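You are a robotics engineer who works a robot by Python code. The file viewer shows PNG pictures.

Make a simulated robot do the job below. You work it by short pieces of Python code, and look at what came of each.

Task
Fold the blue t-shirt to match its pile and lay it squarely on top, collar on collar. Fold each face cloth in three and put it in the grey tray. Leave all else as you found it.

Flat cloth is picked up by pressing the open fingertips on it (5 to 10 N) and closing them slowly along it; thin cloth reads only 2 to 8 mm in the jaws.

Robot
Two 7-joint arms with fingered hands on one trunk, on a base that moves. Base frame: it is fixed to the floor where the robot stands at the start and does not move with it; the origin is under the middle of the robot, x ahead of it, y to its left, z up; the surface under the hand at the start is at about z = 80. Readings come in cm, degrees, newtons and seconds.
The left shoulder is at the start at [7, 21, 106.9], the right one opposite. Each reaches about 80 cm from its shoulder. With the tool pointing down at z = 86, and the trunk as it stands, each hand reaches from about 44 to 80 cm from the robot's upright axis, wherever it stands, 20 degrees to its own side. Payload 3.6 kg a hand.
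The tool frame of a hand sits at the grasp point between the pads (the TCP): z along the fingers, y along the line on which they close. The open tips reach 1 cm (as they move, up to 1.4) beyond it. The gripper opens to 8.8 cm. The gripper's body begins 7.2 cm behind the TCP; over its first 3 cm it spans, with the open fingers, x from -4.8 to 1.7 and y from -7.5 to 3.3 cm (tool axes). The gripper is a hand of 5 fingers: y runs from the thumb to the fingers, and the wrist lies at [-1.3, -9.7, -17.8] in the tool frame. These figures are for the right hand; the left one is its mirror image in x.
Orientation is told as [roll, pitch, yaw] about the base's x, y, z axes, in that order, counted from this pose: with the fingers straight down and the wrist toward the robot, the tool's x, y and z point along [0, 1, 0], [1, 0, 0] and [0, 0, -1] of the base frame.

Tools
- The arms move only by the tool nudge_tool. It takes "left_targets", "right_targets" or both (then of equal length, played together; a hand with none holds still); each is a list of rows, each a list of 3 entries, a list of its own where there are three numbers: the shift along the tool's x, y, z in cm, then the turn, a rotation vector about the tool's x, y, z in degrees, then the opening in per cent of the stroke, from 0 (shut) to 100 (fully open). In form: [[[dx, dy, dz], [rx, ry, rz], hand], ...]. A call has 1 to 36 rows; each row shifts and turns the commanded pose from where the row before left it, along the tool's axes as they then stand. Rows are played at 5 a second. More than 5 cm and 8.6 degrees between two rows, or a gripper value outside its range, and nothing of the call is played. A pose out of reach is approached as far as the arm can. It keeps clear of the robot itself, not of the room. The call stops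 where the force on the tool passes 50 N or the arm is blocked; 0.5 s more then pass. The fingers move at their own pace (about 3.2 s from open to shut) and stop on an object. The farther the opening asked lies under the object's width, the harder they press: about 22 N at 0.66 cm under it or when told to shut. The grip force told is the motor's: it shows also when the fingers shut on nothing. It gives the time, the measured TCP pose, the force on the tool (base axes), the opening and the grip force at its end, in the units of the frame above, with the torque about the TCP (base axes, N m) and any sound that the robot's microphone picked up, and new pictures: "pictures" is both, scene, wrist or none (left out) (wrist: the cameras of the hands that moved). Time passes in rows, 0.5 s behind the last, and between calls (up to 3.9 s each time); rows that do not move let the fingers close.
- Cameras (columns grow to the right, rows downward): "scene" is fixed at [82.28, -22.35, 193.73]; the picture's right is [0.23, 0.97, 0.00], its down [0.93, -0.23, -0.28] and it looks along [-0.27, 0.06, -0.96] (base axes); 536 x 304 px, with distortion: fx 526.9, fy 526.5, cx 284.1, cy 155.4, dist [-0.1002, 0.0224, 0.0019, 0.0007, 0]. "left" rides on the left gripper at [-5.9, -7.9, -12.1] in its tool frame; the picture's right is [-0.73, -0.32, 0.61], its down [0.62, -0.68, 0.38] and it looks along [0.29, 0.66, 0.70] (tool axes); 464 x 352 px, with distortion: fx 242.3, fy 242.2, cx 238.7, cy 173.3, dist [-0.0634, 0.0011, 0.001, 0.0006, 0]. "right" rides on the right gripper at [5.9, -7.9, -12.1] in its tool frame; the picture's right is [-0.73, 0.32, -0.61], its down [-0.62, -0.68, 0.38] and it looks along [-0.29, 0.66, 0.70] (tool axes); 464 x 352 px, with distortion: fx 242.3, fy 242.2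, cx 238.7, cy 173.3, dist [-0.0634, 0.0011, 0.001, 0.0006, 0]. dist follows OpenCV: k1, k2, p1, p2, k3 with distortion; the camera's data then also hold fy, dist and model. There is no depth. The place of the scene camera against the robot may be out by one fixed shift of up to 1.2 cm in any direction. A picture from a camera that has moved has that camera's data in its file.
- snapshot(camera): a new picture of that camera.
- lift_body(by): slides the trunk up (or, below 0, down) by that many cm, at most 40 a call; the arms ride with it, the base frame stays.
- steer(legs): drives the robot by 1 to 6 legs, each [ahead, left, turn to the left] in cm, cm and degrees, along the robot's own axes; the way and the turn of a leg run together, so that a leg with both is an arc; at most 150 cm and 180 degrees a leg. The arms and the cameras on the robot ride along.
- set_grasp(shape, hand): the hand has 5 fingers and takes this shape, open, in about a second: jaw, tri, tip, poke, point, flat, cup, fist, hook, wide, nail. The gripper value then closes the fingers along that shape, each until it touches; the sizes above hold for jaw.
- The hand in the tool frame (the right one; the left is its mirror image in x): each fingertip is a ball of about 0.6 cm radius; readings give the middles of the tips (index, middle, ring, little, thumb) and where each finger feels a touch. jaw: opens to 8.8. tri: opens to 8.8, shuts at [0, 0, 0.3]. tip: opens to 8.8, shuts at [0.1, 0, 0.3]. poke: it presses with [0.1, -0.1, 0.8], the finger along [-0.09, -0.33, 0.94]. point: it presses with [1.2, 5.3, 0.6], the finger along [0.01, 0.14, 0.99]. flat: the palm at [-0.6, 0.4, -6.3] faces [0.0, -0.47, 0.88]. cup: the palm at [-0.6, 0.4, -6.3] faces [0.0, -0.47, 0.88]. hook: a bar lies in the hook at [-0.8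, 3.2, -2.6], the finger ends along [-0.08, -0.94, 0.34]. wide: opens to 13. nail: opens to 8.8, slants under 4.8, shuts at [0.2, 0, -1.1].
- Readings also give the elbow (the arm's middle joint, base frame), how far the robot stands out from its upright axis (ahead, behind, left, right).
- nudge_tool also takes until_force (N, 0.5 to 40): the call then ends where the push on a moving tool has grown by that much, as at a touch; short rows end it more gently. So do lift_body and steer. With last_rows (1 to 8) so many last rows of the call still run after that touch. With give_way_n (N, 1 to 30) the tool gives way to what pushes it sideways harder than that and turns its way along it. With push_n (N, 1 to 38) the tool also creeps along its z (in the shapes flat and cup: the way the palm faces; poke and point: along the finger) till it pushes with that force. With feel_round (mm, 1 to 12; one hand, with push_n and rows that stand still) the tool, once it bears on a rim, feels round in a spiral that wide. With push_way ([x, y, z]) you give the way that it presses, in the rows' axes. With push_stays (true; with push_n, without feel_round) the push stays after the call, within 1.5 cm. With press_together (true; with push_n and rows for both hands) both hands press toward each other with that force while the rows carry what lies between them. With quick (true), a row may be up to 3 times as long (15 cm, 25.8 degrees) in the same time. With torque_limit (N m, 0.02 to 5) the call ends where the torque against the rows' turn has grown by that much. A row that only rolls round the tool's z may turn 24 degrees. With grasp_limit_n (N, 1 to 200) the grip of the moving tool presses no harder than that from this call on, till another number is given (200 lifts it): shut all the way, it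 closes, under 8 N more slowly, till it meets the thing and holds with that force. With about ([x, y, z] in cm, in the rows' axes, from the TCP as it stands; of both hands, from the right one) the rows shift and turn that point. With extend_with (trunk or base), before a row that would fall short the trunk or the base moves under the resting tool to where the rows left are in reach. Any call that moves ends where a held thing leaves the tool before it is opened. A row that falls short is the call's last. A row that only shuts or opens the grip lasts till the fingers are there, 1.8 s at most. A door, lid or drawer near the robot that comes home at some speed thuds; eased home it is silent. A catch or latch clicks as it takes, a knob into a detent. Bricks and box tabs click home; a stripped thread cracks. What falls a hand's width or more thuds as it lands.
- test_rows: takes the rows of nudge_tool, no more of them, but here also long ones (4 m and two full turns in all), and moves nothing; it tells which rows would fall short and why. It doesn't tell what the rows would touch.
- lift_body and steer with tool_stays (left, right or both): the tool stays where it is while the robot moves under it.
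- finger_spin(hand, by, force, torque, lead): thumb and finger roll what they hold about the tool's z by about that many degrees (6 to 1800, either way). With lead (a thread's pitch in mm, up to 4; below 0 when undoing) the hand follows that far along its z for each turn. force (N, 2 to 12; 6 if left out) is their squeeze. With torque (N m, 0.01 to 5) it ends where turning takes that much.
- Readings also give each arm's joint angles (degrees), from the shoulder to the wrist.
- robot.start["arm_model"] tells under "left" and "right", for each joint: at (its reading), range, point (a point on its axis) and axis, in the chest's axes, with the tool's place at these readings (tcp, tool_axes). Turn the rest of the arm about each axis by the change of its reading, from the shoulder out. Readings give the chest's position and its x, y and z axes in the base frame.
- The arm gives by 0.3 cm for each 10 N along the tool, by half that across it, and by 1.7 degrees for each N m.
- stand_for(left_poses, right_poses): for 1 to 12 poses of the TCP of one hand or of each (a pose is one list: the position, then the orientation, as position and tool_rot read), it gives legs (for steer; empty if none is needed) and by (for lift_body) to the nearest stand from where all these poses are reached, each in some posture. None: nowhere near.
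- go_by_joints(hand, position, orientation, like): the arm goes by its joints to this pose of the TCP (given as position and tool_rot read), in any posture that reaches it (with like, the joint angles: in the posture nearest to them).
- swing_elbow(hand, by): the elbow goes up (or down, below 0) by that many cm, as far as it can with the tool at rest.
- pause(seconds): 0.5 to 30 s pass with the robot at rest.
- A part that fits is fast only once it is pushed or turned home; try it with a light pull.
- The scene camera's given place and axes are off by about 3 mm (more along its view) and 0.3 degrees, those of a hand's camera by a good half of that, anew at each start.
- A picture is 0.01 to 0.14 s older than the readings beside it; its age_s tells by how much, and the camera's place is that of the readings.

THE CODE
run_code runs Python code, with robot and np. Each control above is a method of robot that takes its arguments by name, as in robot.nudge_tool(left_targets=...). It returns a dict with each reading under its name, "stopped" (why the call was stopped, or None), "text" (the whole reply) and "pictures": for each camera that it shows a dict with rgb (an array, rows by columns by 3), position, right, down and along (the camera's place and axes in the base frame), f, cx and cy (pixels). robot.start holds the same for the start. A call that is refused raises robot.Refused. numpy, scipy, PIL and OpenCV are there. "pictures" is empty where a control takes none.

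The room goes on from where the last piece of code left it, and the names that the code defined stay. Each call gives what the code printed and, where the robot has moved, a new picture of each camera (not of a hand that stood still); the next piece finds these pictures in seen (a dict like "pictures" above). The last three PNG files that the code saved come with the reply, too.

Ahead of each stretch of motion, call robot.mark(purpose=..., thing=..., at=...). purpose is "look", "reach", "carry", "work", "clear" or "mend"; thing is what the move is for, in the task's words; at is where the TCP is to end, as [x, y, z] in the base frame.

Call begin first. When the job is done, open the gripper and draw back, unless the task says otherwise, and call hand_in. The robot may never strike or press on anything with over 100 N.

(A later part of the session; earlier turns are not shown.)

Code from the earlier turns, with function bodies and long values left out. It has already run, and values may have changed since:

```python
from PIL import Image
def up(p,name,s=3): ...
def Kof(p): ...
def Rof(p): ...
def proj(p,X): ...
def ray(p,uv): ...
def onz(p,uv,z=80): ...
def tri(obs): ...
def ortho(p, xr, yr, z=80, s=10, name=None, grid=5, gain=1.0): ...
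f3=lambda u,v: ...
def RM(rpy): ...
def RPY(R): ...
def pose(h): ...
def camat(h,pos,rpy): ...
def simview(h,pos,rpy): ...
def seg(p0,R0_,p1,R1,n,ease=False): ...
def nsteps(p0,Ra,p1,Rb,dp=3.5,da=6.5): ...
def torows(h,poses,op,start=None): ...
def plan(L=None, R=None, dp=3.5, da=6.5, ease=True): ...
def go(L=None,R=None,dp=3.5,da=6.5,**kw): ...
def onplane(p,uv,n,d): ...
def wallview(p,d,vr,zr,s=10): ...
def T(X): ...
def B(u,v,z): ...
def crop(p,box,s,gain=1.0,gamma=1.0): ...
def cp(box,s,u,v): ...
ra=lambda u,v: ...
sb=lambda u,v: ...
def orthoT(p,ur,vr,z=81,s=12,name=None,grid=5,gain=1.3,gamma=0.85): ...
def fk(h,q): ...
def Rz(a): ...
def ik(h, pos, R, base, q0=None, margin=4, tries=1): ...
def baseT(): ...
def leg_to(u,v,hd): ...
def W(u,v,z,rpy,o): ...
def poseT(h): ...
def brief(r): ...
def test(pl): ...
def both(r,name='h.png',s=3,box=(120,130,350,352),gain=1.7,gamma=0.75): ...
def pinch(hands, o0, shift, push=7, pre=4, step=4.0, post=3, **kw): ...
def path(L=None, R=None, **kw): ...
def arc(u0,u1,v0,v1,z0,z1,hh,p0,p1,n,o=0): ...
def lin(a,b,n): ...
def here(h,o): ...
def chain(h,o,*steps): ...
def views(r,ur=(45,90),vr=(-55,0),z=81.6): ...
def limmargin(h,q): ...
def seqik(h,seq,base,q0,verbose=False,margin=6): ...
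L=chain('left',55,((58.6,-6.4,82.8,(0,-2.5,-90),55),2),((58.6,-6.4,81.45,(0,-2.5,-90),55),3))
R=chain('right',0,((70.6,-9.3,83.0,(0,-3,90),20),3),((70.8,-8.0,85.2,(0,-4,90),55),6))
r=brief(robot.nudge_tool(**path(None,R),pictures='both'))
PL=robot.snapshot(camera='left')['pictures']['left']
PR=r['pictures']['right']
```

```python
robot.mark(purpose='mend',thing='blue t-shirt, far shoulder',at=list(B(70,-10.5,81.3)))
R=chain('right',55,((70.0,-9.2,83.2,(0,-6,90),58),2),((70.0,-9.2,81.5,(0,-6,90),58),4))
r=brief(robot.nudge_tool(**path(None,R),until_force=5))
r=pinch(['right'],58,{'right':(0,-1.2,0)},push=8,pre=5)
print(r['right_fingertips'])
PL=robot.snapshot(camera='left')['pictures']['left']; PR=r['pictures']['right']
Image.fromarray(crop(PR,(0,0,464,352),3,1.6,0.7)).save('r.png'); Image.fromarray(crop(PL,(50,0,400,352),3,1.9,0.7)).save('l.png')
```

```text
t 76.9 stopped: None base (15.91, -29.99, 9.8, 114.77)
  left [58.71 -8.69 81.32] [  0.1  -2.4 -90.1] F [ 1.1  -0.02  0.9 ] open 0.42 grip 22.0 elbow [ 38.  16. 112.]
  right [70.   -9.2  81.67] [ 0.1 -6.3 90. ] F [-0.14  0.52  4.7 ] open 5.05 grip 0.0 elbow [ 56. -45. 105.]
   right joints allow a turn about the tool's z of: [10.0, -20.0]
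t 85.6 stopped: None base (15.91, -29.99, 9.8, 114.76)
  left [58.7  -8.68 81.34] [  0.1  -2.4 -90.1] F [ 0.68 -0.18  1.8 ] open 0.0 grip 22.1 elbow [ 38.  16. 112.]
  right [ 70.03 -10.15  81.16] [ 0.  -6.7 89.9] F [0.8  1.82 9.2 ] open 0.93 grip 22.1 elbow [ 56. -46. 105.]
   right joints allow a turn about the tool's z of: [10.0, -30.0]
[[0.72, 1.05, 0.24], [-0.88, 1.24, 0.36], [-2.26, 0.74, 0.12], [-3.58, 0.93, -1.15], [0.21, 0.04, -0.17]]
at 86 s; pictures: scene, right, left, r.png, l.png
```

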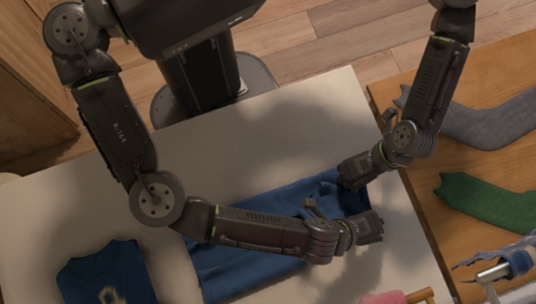

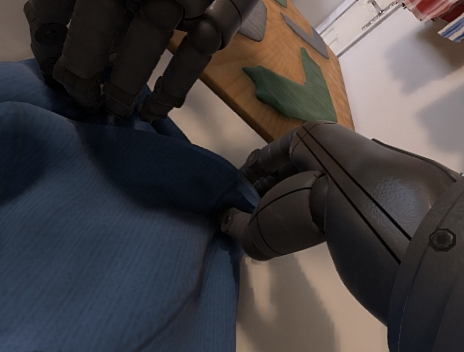

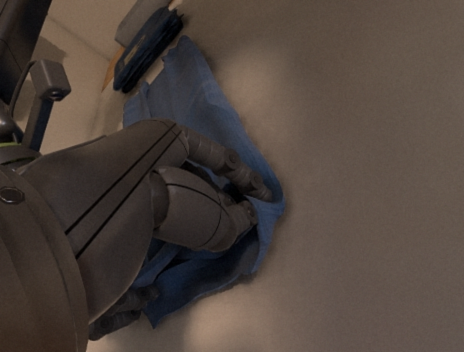

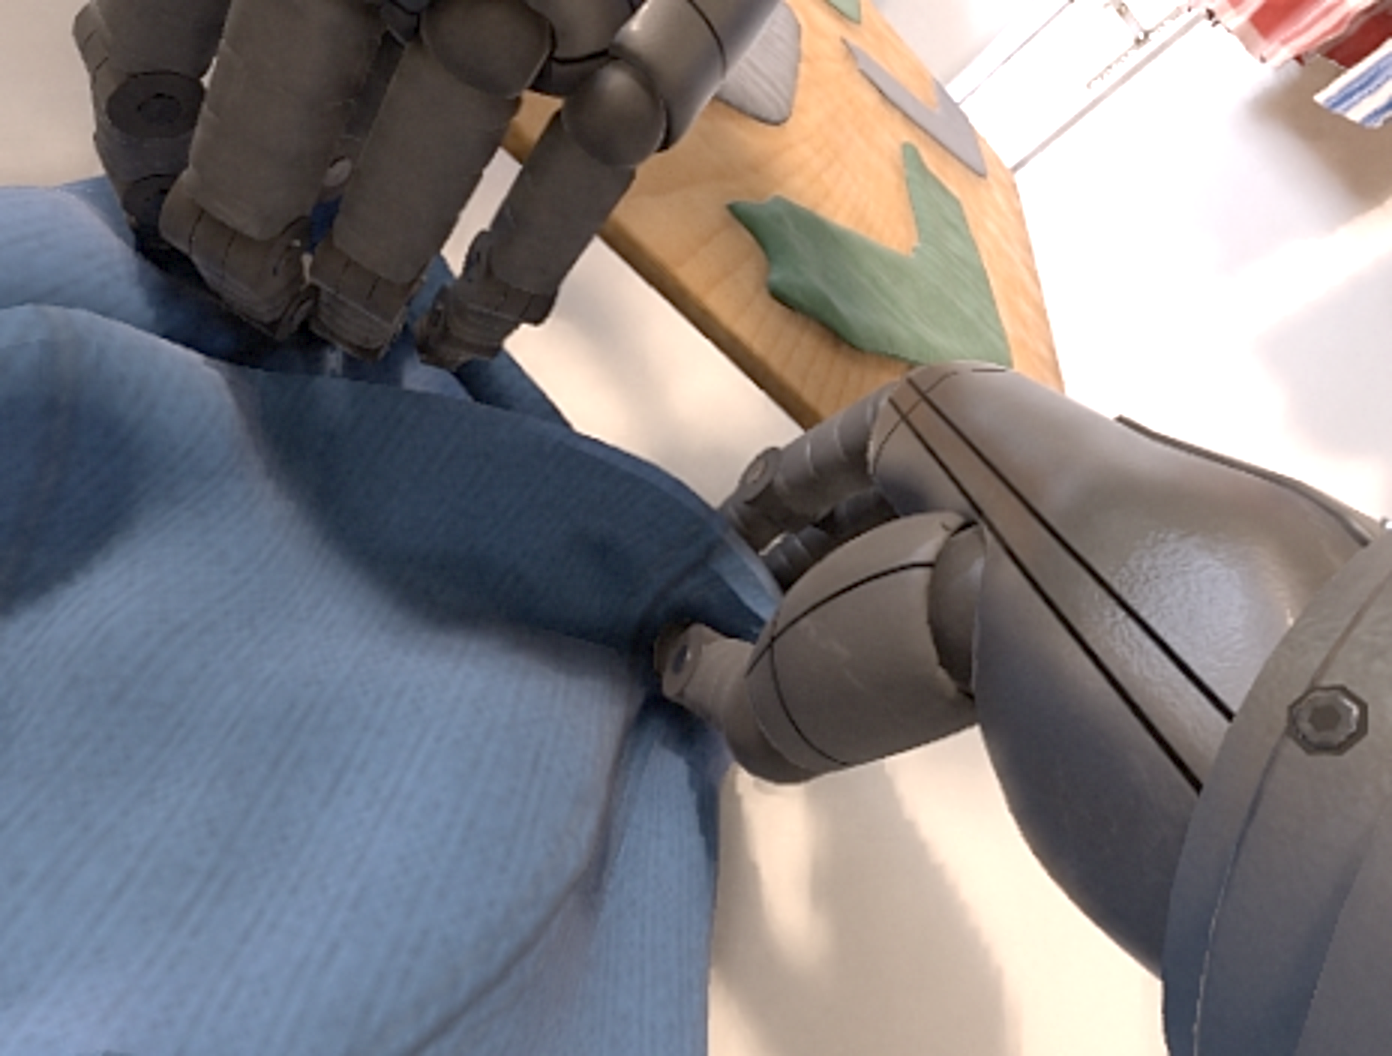

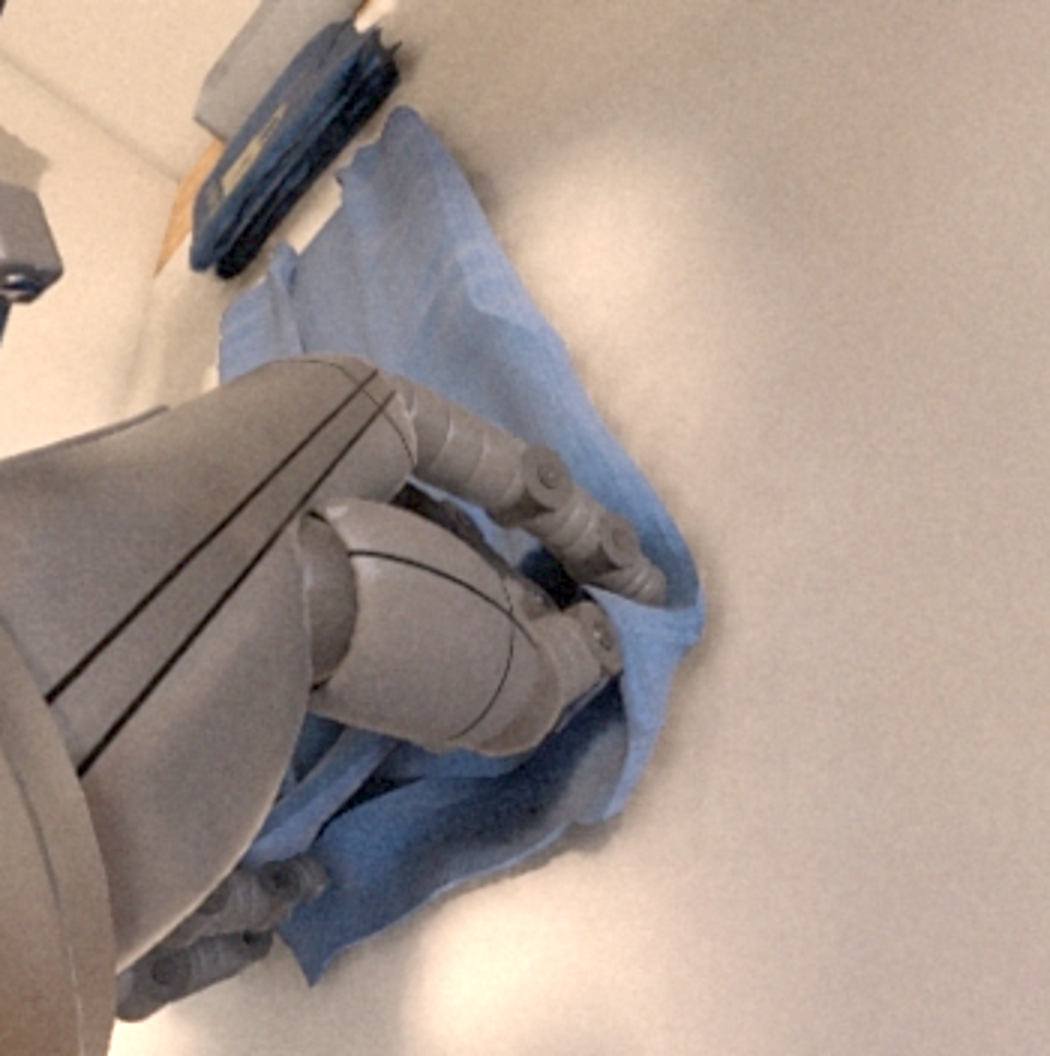

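```python
print(r['text'])
orthoT(r['pictures']['scene'],(45,80),(-80,5),z=81.6,s=15,name='o.png')
Image.fromarray(crop(PL,(190,150,310,290),8,2.2,0.7)).save('l.png')
```

```text
clock: 85.6
left_position: [59.3, -2.19, 81.34]
left_tool_rot: [0.1, -2.4, -83.8]
left_contact_force: [0.7, -0.1, 1.8]
left_mean force: [0.78, -0.17, 2.15]
left_torque: [-0.08, 0.05, -0.01]
left_opening: 0.0
left_grasp_force: 22.1
left_shape: jaw
left_fingertips: [[-1.33, 0.7, 0.39], [0.98, 0.35, 0.25], [2.32, -0.01, 0.03], [3.59, 0.16, -0.96], [-0.29, 0.16, -0.18]]
left_joint angles: [84.4, 47.7, -111.5, 95.6, 125.7, -45.6, -75.3]
left_elbow: [35.8, 20.4, 111.5]
right_position: [70.72, -2.4, 81.16]
right_tool_rot: [0.0, -6.7, 96.2]
right_contact_force: [0.6, 1.9, 9.2]
right_mean force: [0.1, 2.74, 8.24]
right_torque: [0.0, 0.01, 0.0]
right_opening: 0.93
right_grasp_force: 22.1
right_shape: jaw
right_fingertips: [[0.72, 1.05, 0.24], [-0.88, 1.24, 0.36], [-2.26, 0.74, 0.12], [-3.58, 0.93, -1.15], [0.21, 0.04, -0.17]]
right_joint angles: [70.9, 7.9, -90.2, 58.7, 103.9, -41.2, -43.2]
right_elbow: [60.2, -39.4, 104.7]
right joints allow a turn about the tool's z of: [10.0, -30.0]
trunk travel left (down, up): [-68.3, 25.7]
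robot x, y, heading: [19.1, -28.06, 16.1]
stands out: [62.0, 27.0, 50.0, 29.0]
chest position: [19.5, -27.89, 114.76]
chest axes: [[0.96, 0.2799, -0.0023], [-0.2799, 0.96, -0.0009], [0.0019, 0.0015, 1.0]]
at 86 s; pictures: o.png, l.png
```

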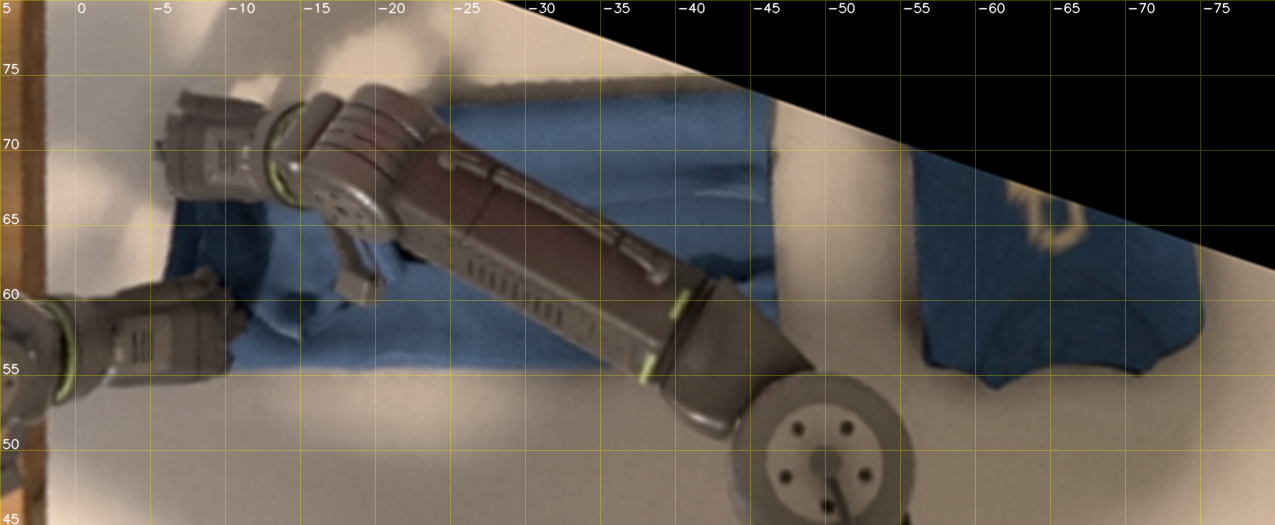

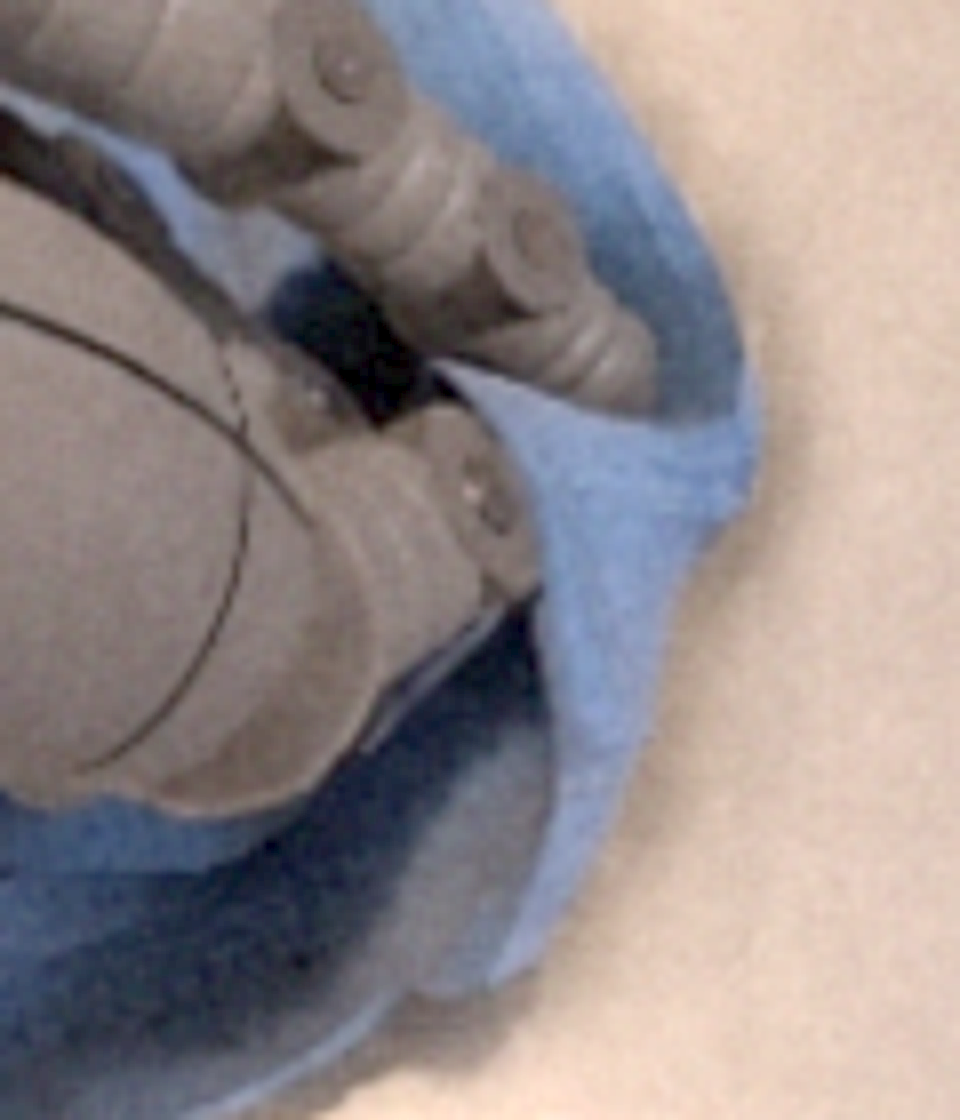

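```python
def arcv(u0,u1,v0,v1,z0,z1,hh,p0,p1,yaw,n,o=0):
    out=[]
    for i in range(1,n+1):
        t=i/n; a=np.pi*t; s=(1-np.cos(a))/2
        out.append((u0+(u1-u0)*s,v0+(v1-v0)*s,z0+(z1-z0)*s+hh*np.sin(a),(0,p0+(p1-p0)*t,yaw),o))
    return out
AL=arcv(58.7,58.8,-8.7,-40.3,81.3,85.0,13.5,-2.4,18,-90,22); AR=arcv(70.0,70.5,-10.15,-39.8,81.2,85.0,13.0,-6.7,-35,90,22)
robot.mark(purpose='work',thing='blue t-shirt, fold the collar half onto the hem half',at=list(B(70.5,-39.8,85)))
if test(path(AL,AR)):
    r=brief(robot.nudge_tool(**path(AL[:10],AR[:10]),pictures='both'))
    print(r['left_fingertips'],r['right_fingertips'])
    both(r,box=(0,0,464,352),s=2); up(r['pictures']['scene'],'s.png')
```

```text
every row is in reach
left fingertips at the last pose, as now bent (base frame): [[61.7, -34.4, 84.3], [63.9, -33.7, 84.6], [65.2, -33.3, 84.8], [66.5, -33.7, 85.8], [62.6, -33.8, 84.9]]
right fingertips at the last pose, as now bent (base frame): [[73.8, -30.9, 85.1], [75.4, -30.6, 85.1], [76.9, -31.0, 85.2], [78.2, -31.4, 86.1], [74.4, -32.0, 84.8]]
t 89.2 stopped: None base (15.91, -29.99, 9.8, 114.84)
  left [ 58.77 -22.21  96.17] [  0.2   6.6 -90. ] F [0.34 0.36 0.2 ] open 0.0 grip 22.1 elbow [ 44.   9. 122.]
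  right [ 70.27 -22.89  95.33] [ -0.2 -19.3  90.2] F [-0.28  1.14 -0.1 ] open 0.74 grip 22.2 elbow [ 54. -62. 108.]
   left joints allow a turn about the tool's z of: [60.0, -30.0] | right joints allow a turn about the tool's z of: [20.0, -50.0]
[[-1.33, 0.7, 0.39], [0.87, 0.3, 0.14], [2.32, -0.01, 0.03], [3.59, 0.16, -0.96], [-0.27, 0.23, -0.13]] [[0.48, 1.26, 0.34], [-0.83, 1.11, 0.37], [-2.35, 0.72, 0.12], [-3.6, 0.65, -1.12], [0.1, -0.02, -0.08]]
at 89 s; pictures: scene, right, left, h.png, s.png
```

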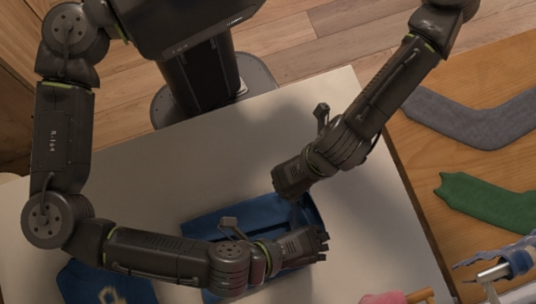

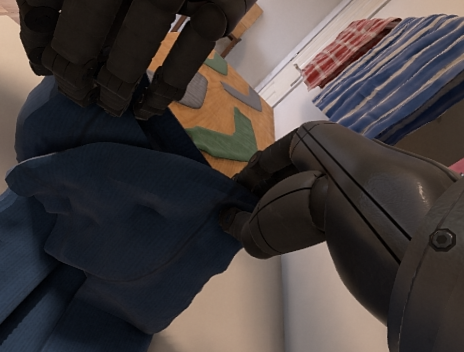

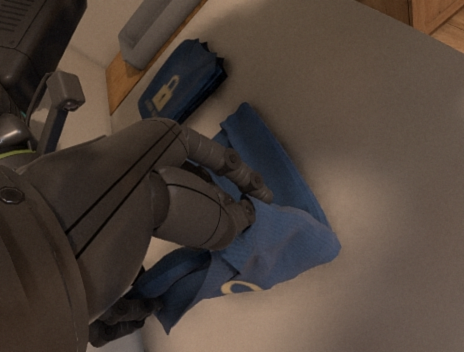

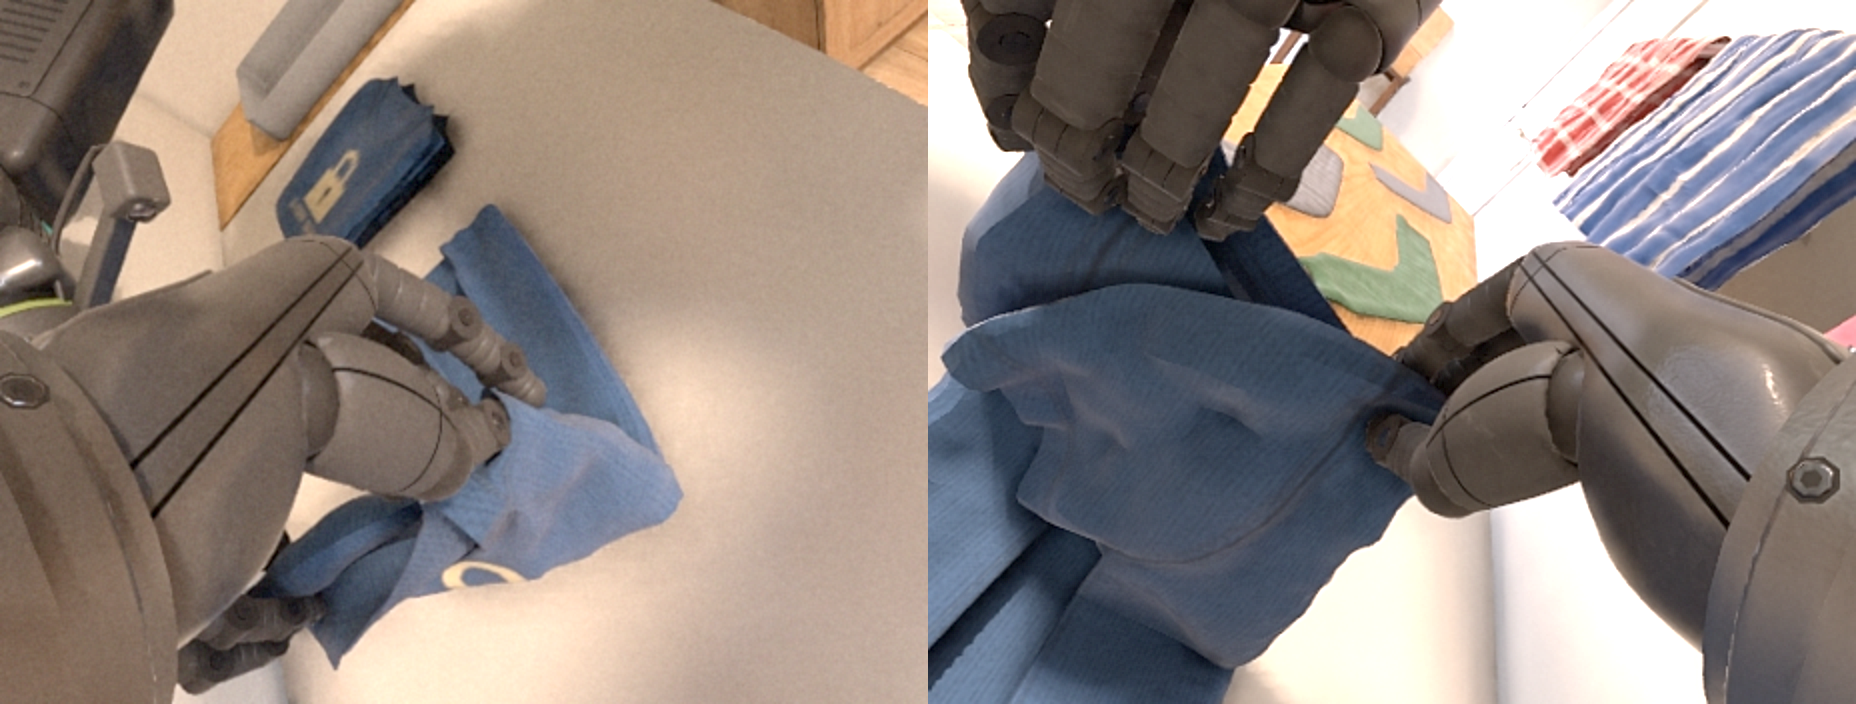

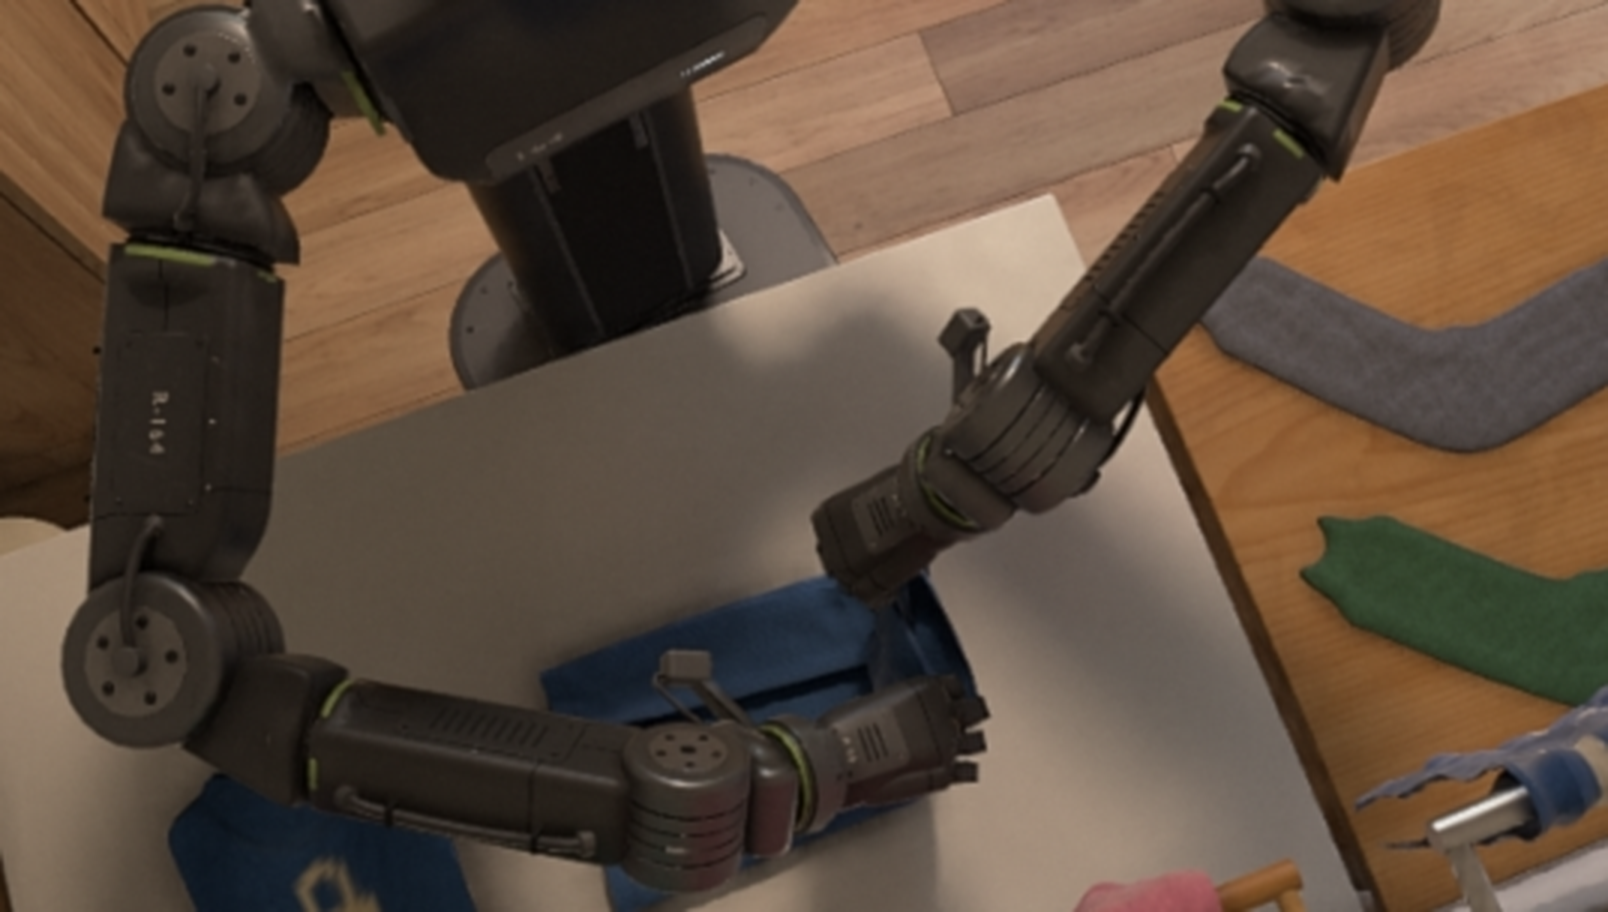

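```python
r=brief(robot.nudge_tool(**path(AL[10:],AR[10:]),pictures='both'))
print(r['left_fingertips'],r['right_fingertips'])
both(r,box=(0,0,464,352),s=2); views(r,ur=(48,82),vr=(-58,-10),z=82.5)
```

```text
t 92.3 stopped: None base (15.91, -29.99, 9.8, 114.67)
  left [ 58.79 -40.32  84.84] [  0.   18.4 -90. ] F [ 0.56 -0.36  0.9 ] open 0.0 grip 21.7 elbow [ 50. -10. 113.]
  right [ 70.49 -39.87  84.94] [  0.4 -34.7  89.9] F [ 0.73  1.13 -0.1 ] open 0.72 grip 21.5 elbow [ 46. -70. 102.]
   left joints allow a turn about the tool's z of: [40.0, -80.0] | right joints allow a turn about the tool's z of: [50.0, -30.0]
[[-1.32, 0.74, 0.48], [0.87, 0.3, 0.14], [2.32, -0.01, 0.03], [3.59, 0.16, -0.96], [-0.27, 0.37, -0.13]] [[0.59, 1.2, 0.35], [-0.83, 1.11, 0.37], [-2.31, 0.62, 0.07], [-3.6, 0.65, -1.12], [0.08, 0.16, -0.08]]
at 92 s; pictures: scene, right, left, h.png, o.png, p.png
```

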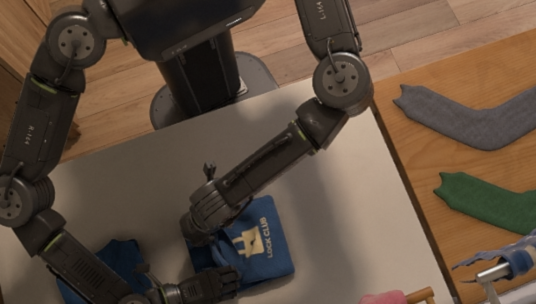

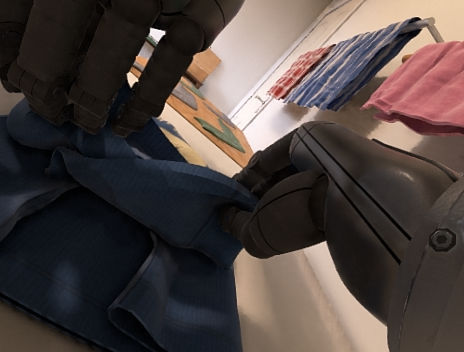

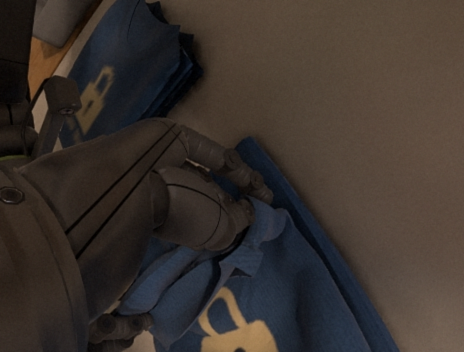

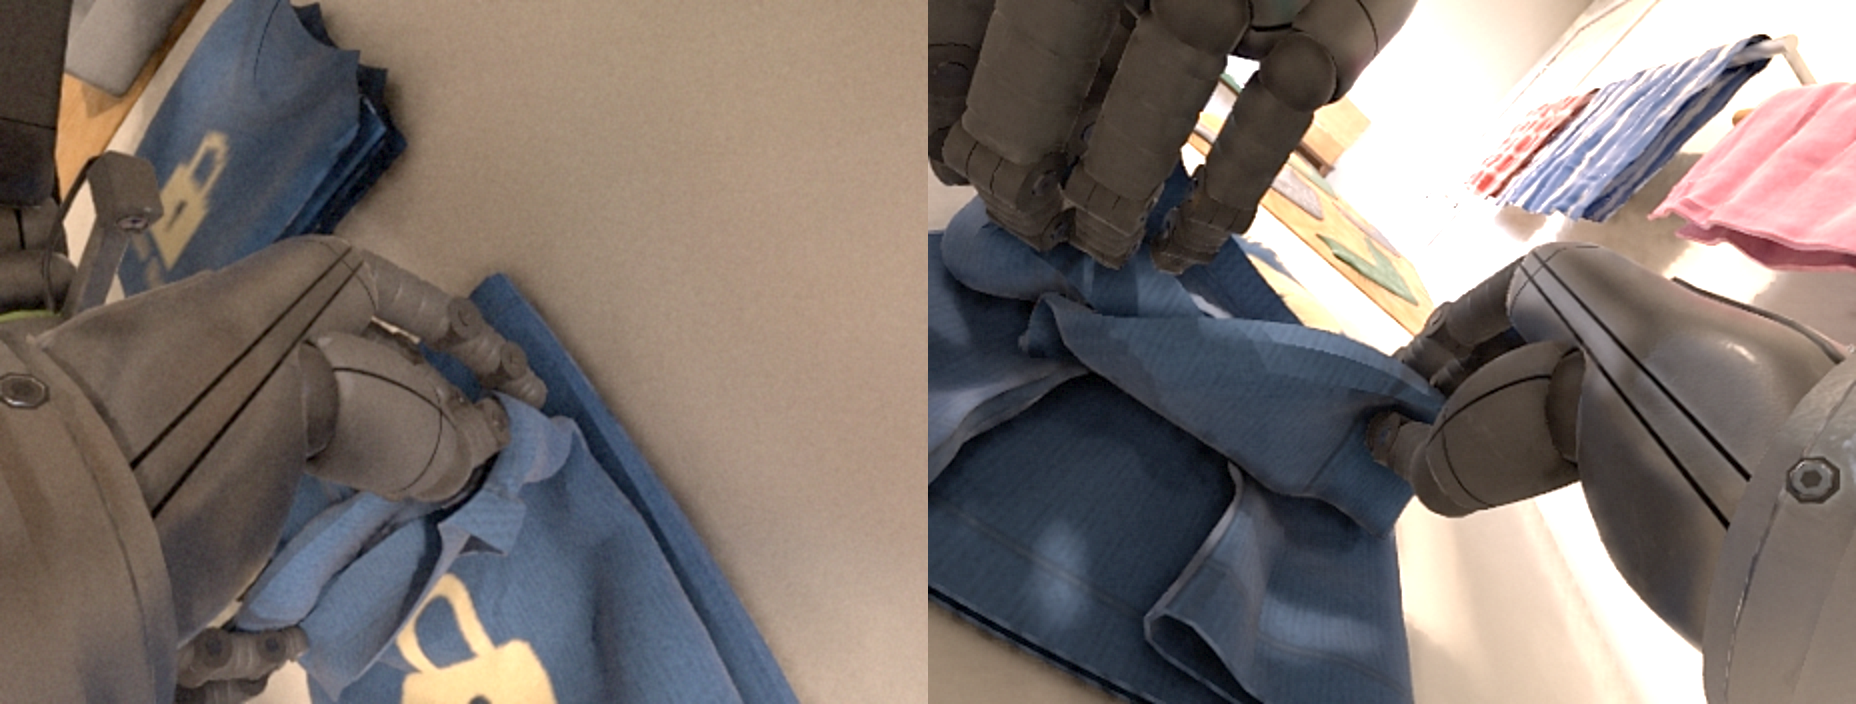

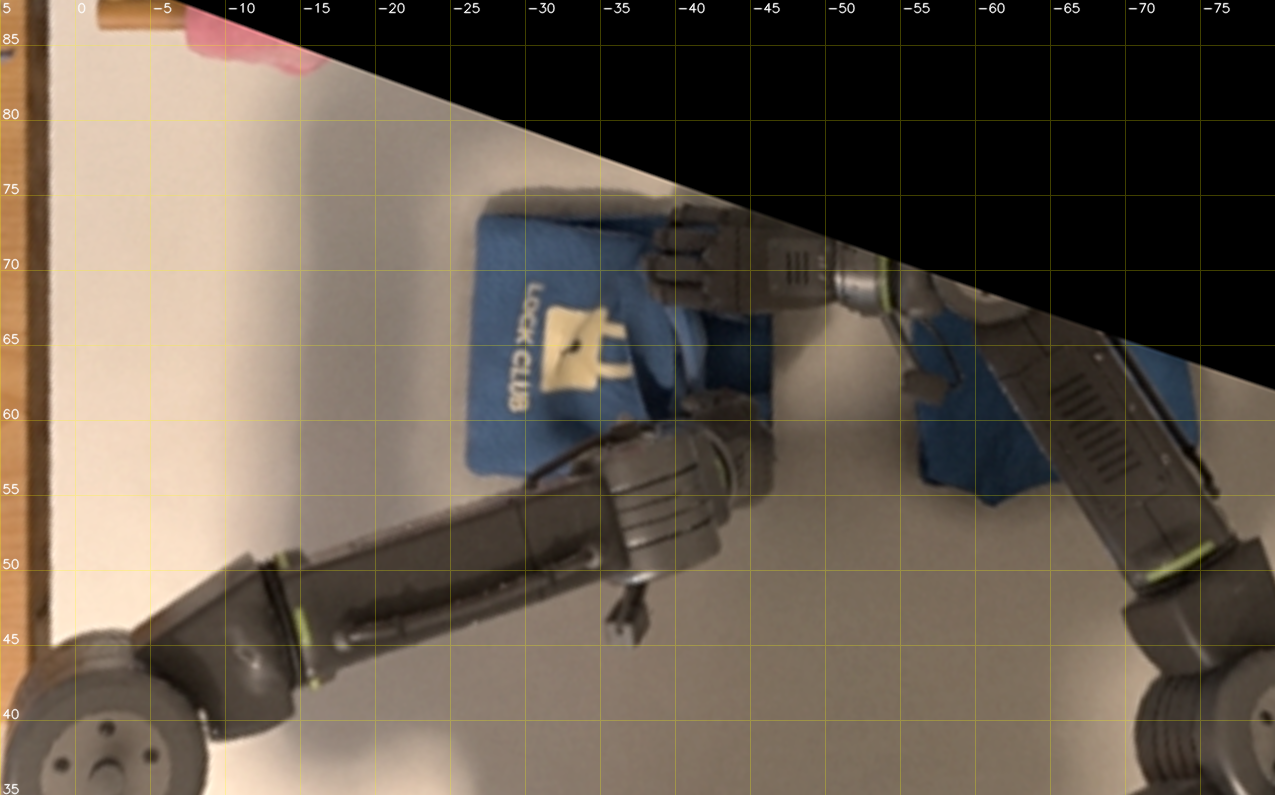

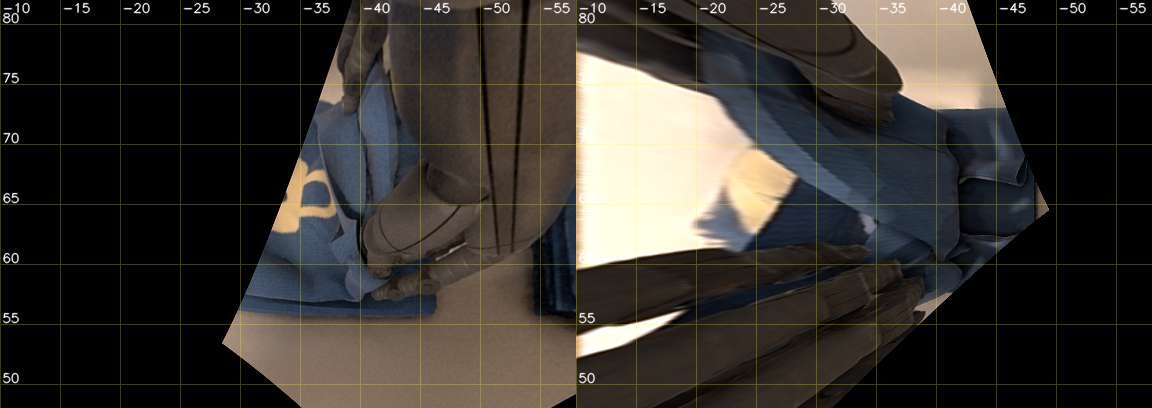

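```python
L=chain('left',0,((58.5,-38.3,86.5,(0,16,-90),0),3),((58.3,-38.2,85.0,(0,16,-90),0),2)); R=chain('right',0,((70.7,-37.5,86.5,(0,-33,90),0),3),((70.9,-37.4,85.0,(0,-33,90),0),2))
r=brief(robot.nudge_tool(**path(L,R),pictures='scene')); orthoT(r['pictures']['scene'],(48,80),(-60,-10),z=82.5,s=15,name='o1.png')
robot.mark(purpose='clear',thing='blue t-shirt',at=list(B(70.9,-49,92)))
L=chain('left',0,((58.3,-38.5,85.0,(0,14,-90),20),2),((58.3,-40.5,85.0,(0,8,-90),45),4),((58.3,-47.5,84.6,(0,2,-90),50),7),((57,-48,92,(0,0,-85),50),4))
R=chain('right',0,((70.9,-37.8,85.1,(0,-28,90),20),2),((70.9,-39.8,85.1,(0,-14,90),45),4),((70.9,-47.5,84.6,(0,-3,90),50),7),((71,-48,92,(0,0,90),50),4))
if test(path(L,R)):
    r=brief(robot.nudge_tool(**path(L,R),pictures='both')); both(r,box=(0,0,464,352),s=2); orthoT(r['pictures']['scene'],(48,80),(-80,-10),z=82.5,s=15,name='o.png')
```

```text
t 94.0 stopped: None base (15.91, -29.99, 9.8, 114.7)
  left [ 58.35 -38.18  85.04] [  0.1  16.  -90. ] F [0.52 0.14 0.4 ] open 0.0 grip 21.6 elbow [ 50.  -6. 110.]
  right [ 70.91 -37.39  85.04] [ -0.1 -33.5  90.2] F [-0.44  0.55  0.3 ] open 0.72 grip 21.8 elbow [ 47. -69. 102.]
   left joints allow a turn about the tool's z of: [50.0, -90.0] | right joints allow a turn about the tool's z of: [50.0, -40.0]
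every row is in reach
left fingertips at the last pose, as now bent (base frame): [[60.8, -42.4, 91.6], [62.8, -41.5, 91.8], [64.2, -41.0, 91.9], [65.5, -40.9, 93.0], [61.7, -41.9, 92.1]]
right fingertips at the last pose, as now bent (base frame): [[75.1, -38.7, 91.8], [76.6, -38.7, 91.8], [78.0, -39.0, 92.0], [79.3, -38.8, 93.2], [75.7, -39.8, 92.2]]
t 98.5 stopped: None base (15.91, -29.99, 9.8, 114.74)
  left [ 57.   -48.    92.03] [ -0.3   0.  -85. ] F [ 0.26  0.57 -0.4 ] open 4.24 grip 0.1 elbow [ 50. -10. 110.]
  right [ 70.96 -47.95  92.01] [-0.1  0.1 89.7] F [-0.39  0.14 -0.2 ] open 4.24 grip 0.1 elbow [ 47. -73. 111.]
   left joints allow a turn about the tool's z of: [50.0, -80.0] | right joints allow a turn about the tool's z of: [70.0, -40.0]
at 99 s; pictures: scene, right, left, o1.png, h.png, o.png
```

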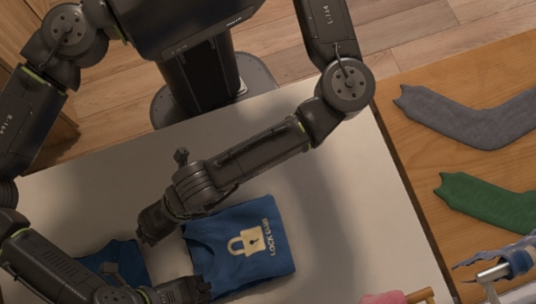

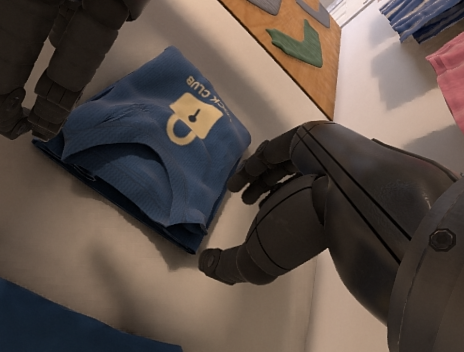

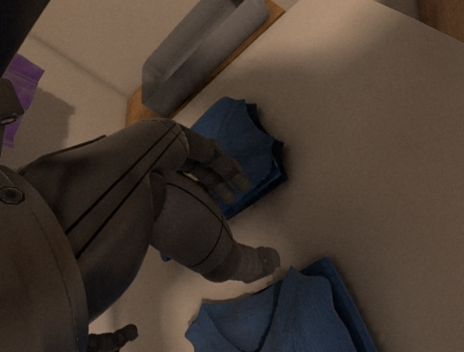

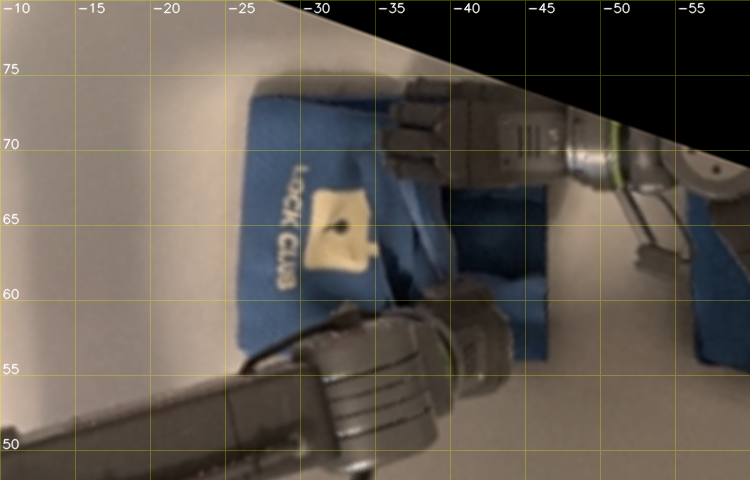

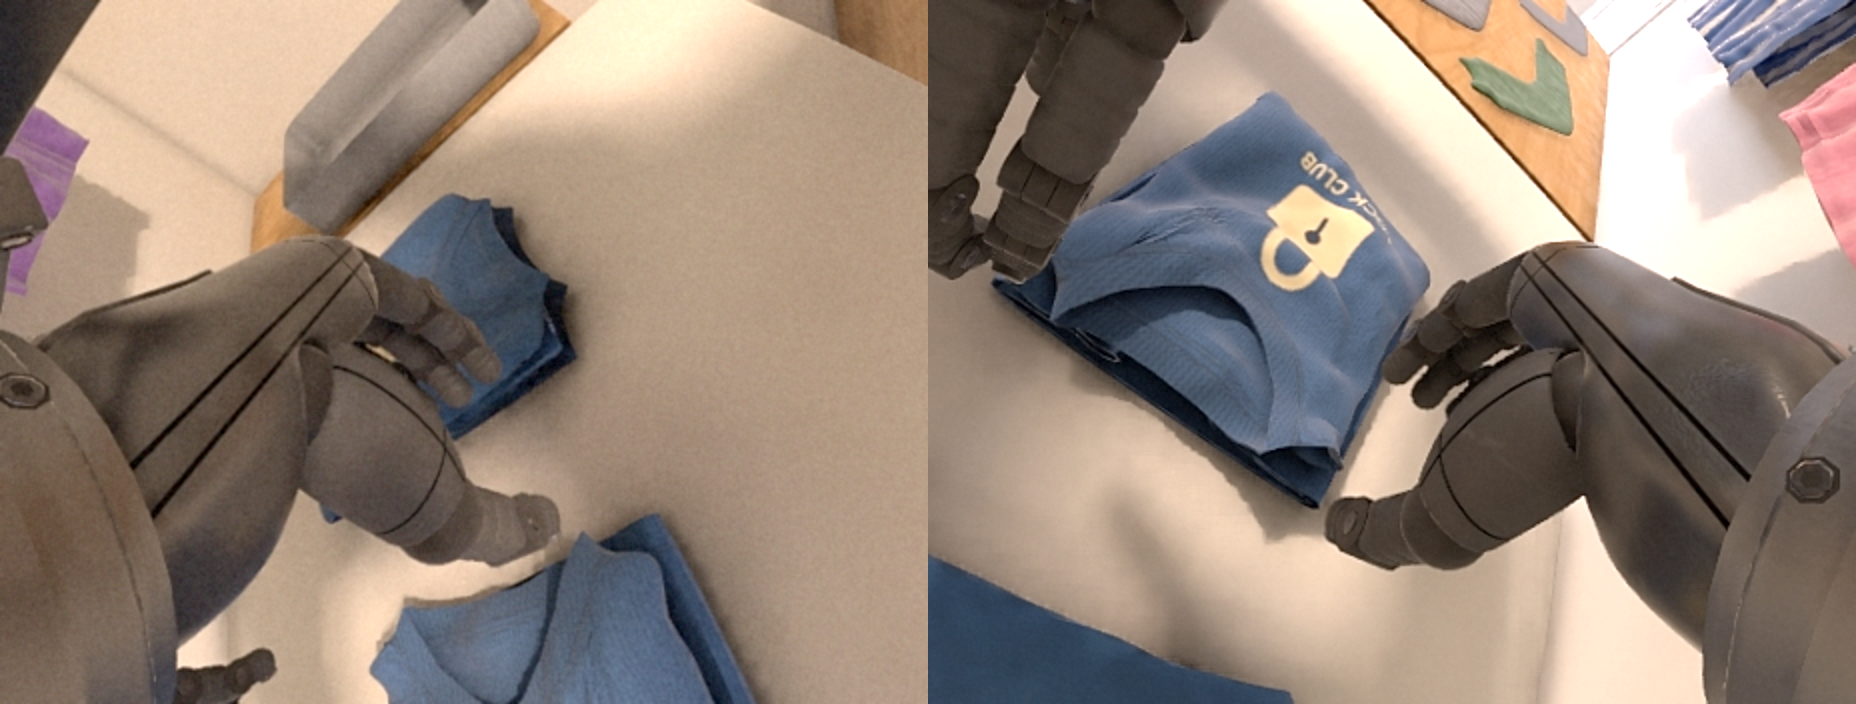

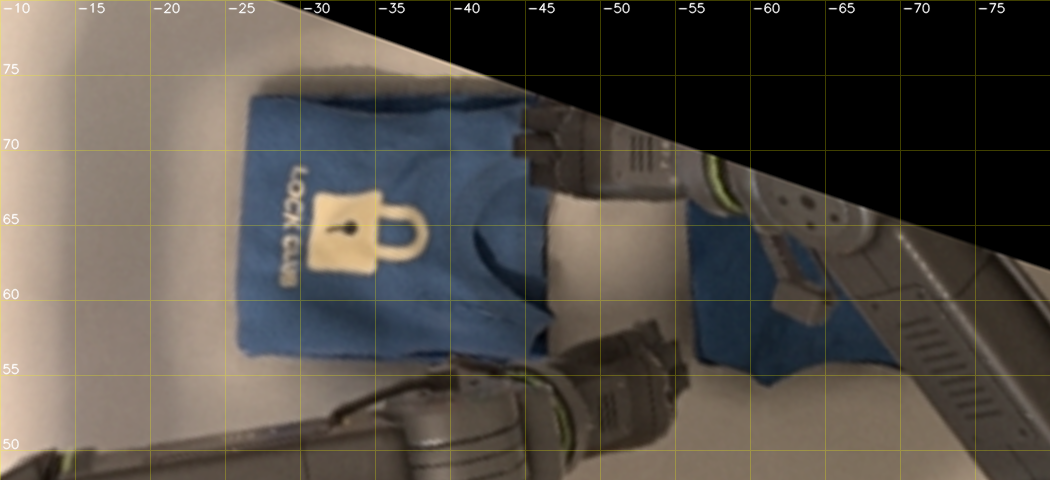

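```python
PS,PR,PL=r['pictures']['scene'],r['pictures']['right'],r['pictures']['left']
Image.fromarray(crop(PS,(170,180,310,304),8,1.6,0.75)).save('a.png'); Image.fromarray(crop(PR,(20,35,270,265),5,1.6,0.7)).save('b.png')
```

```text
at 99 s; pictures: a.png, b.png
```

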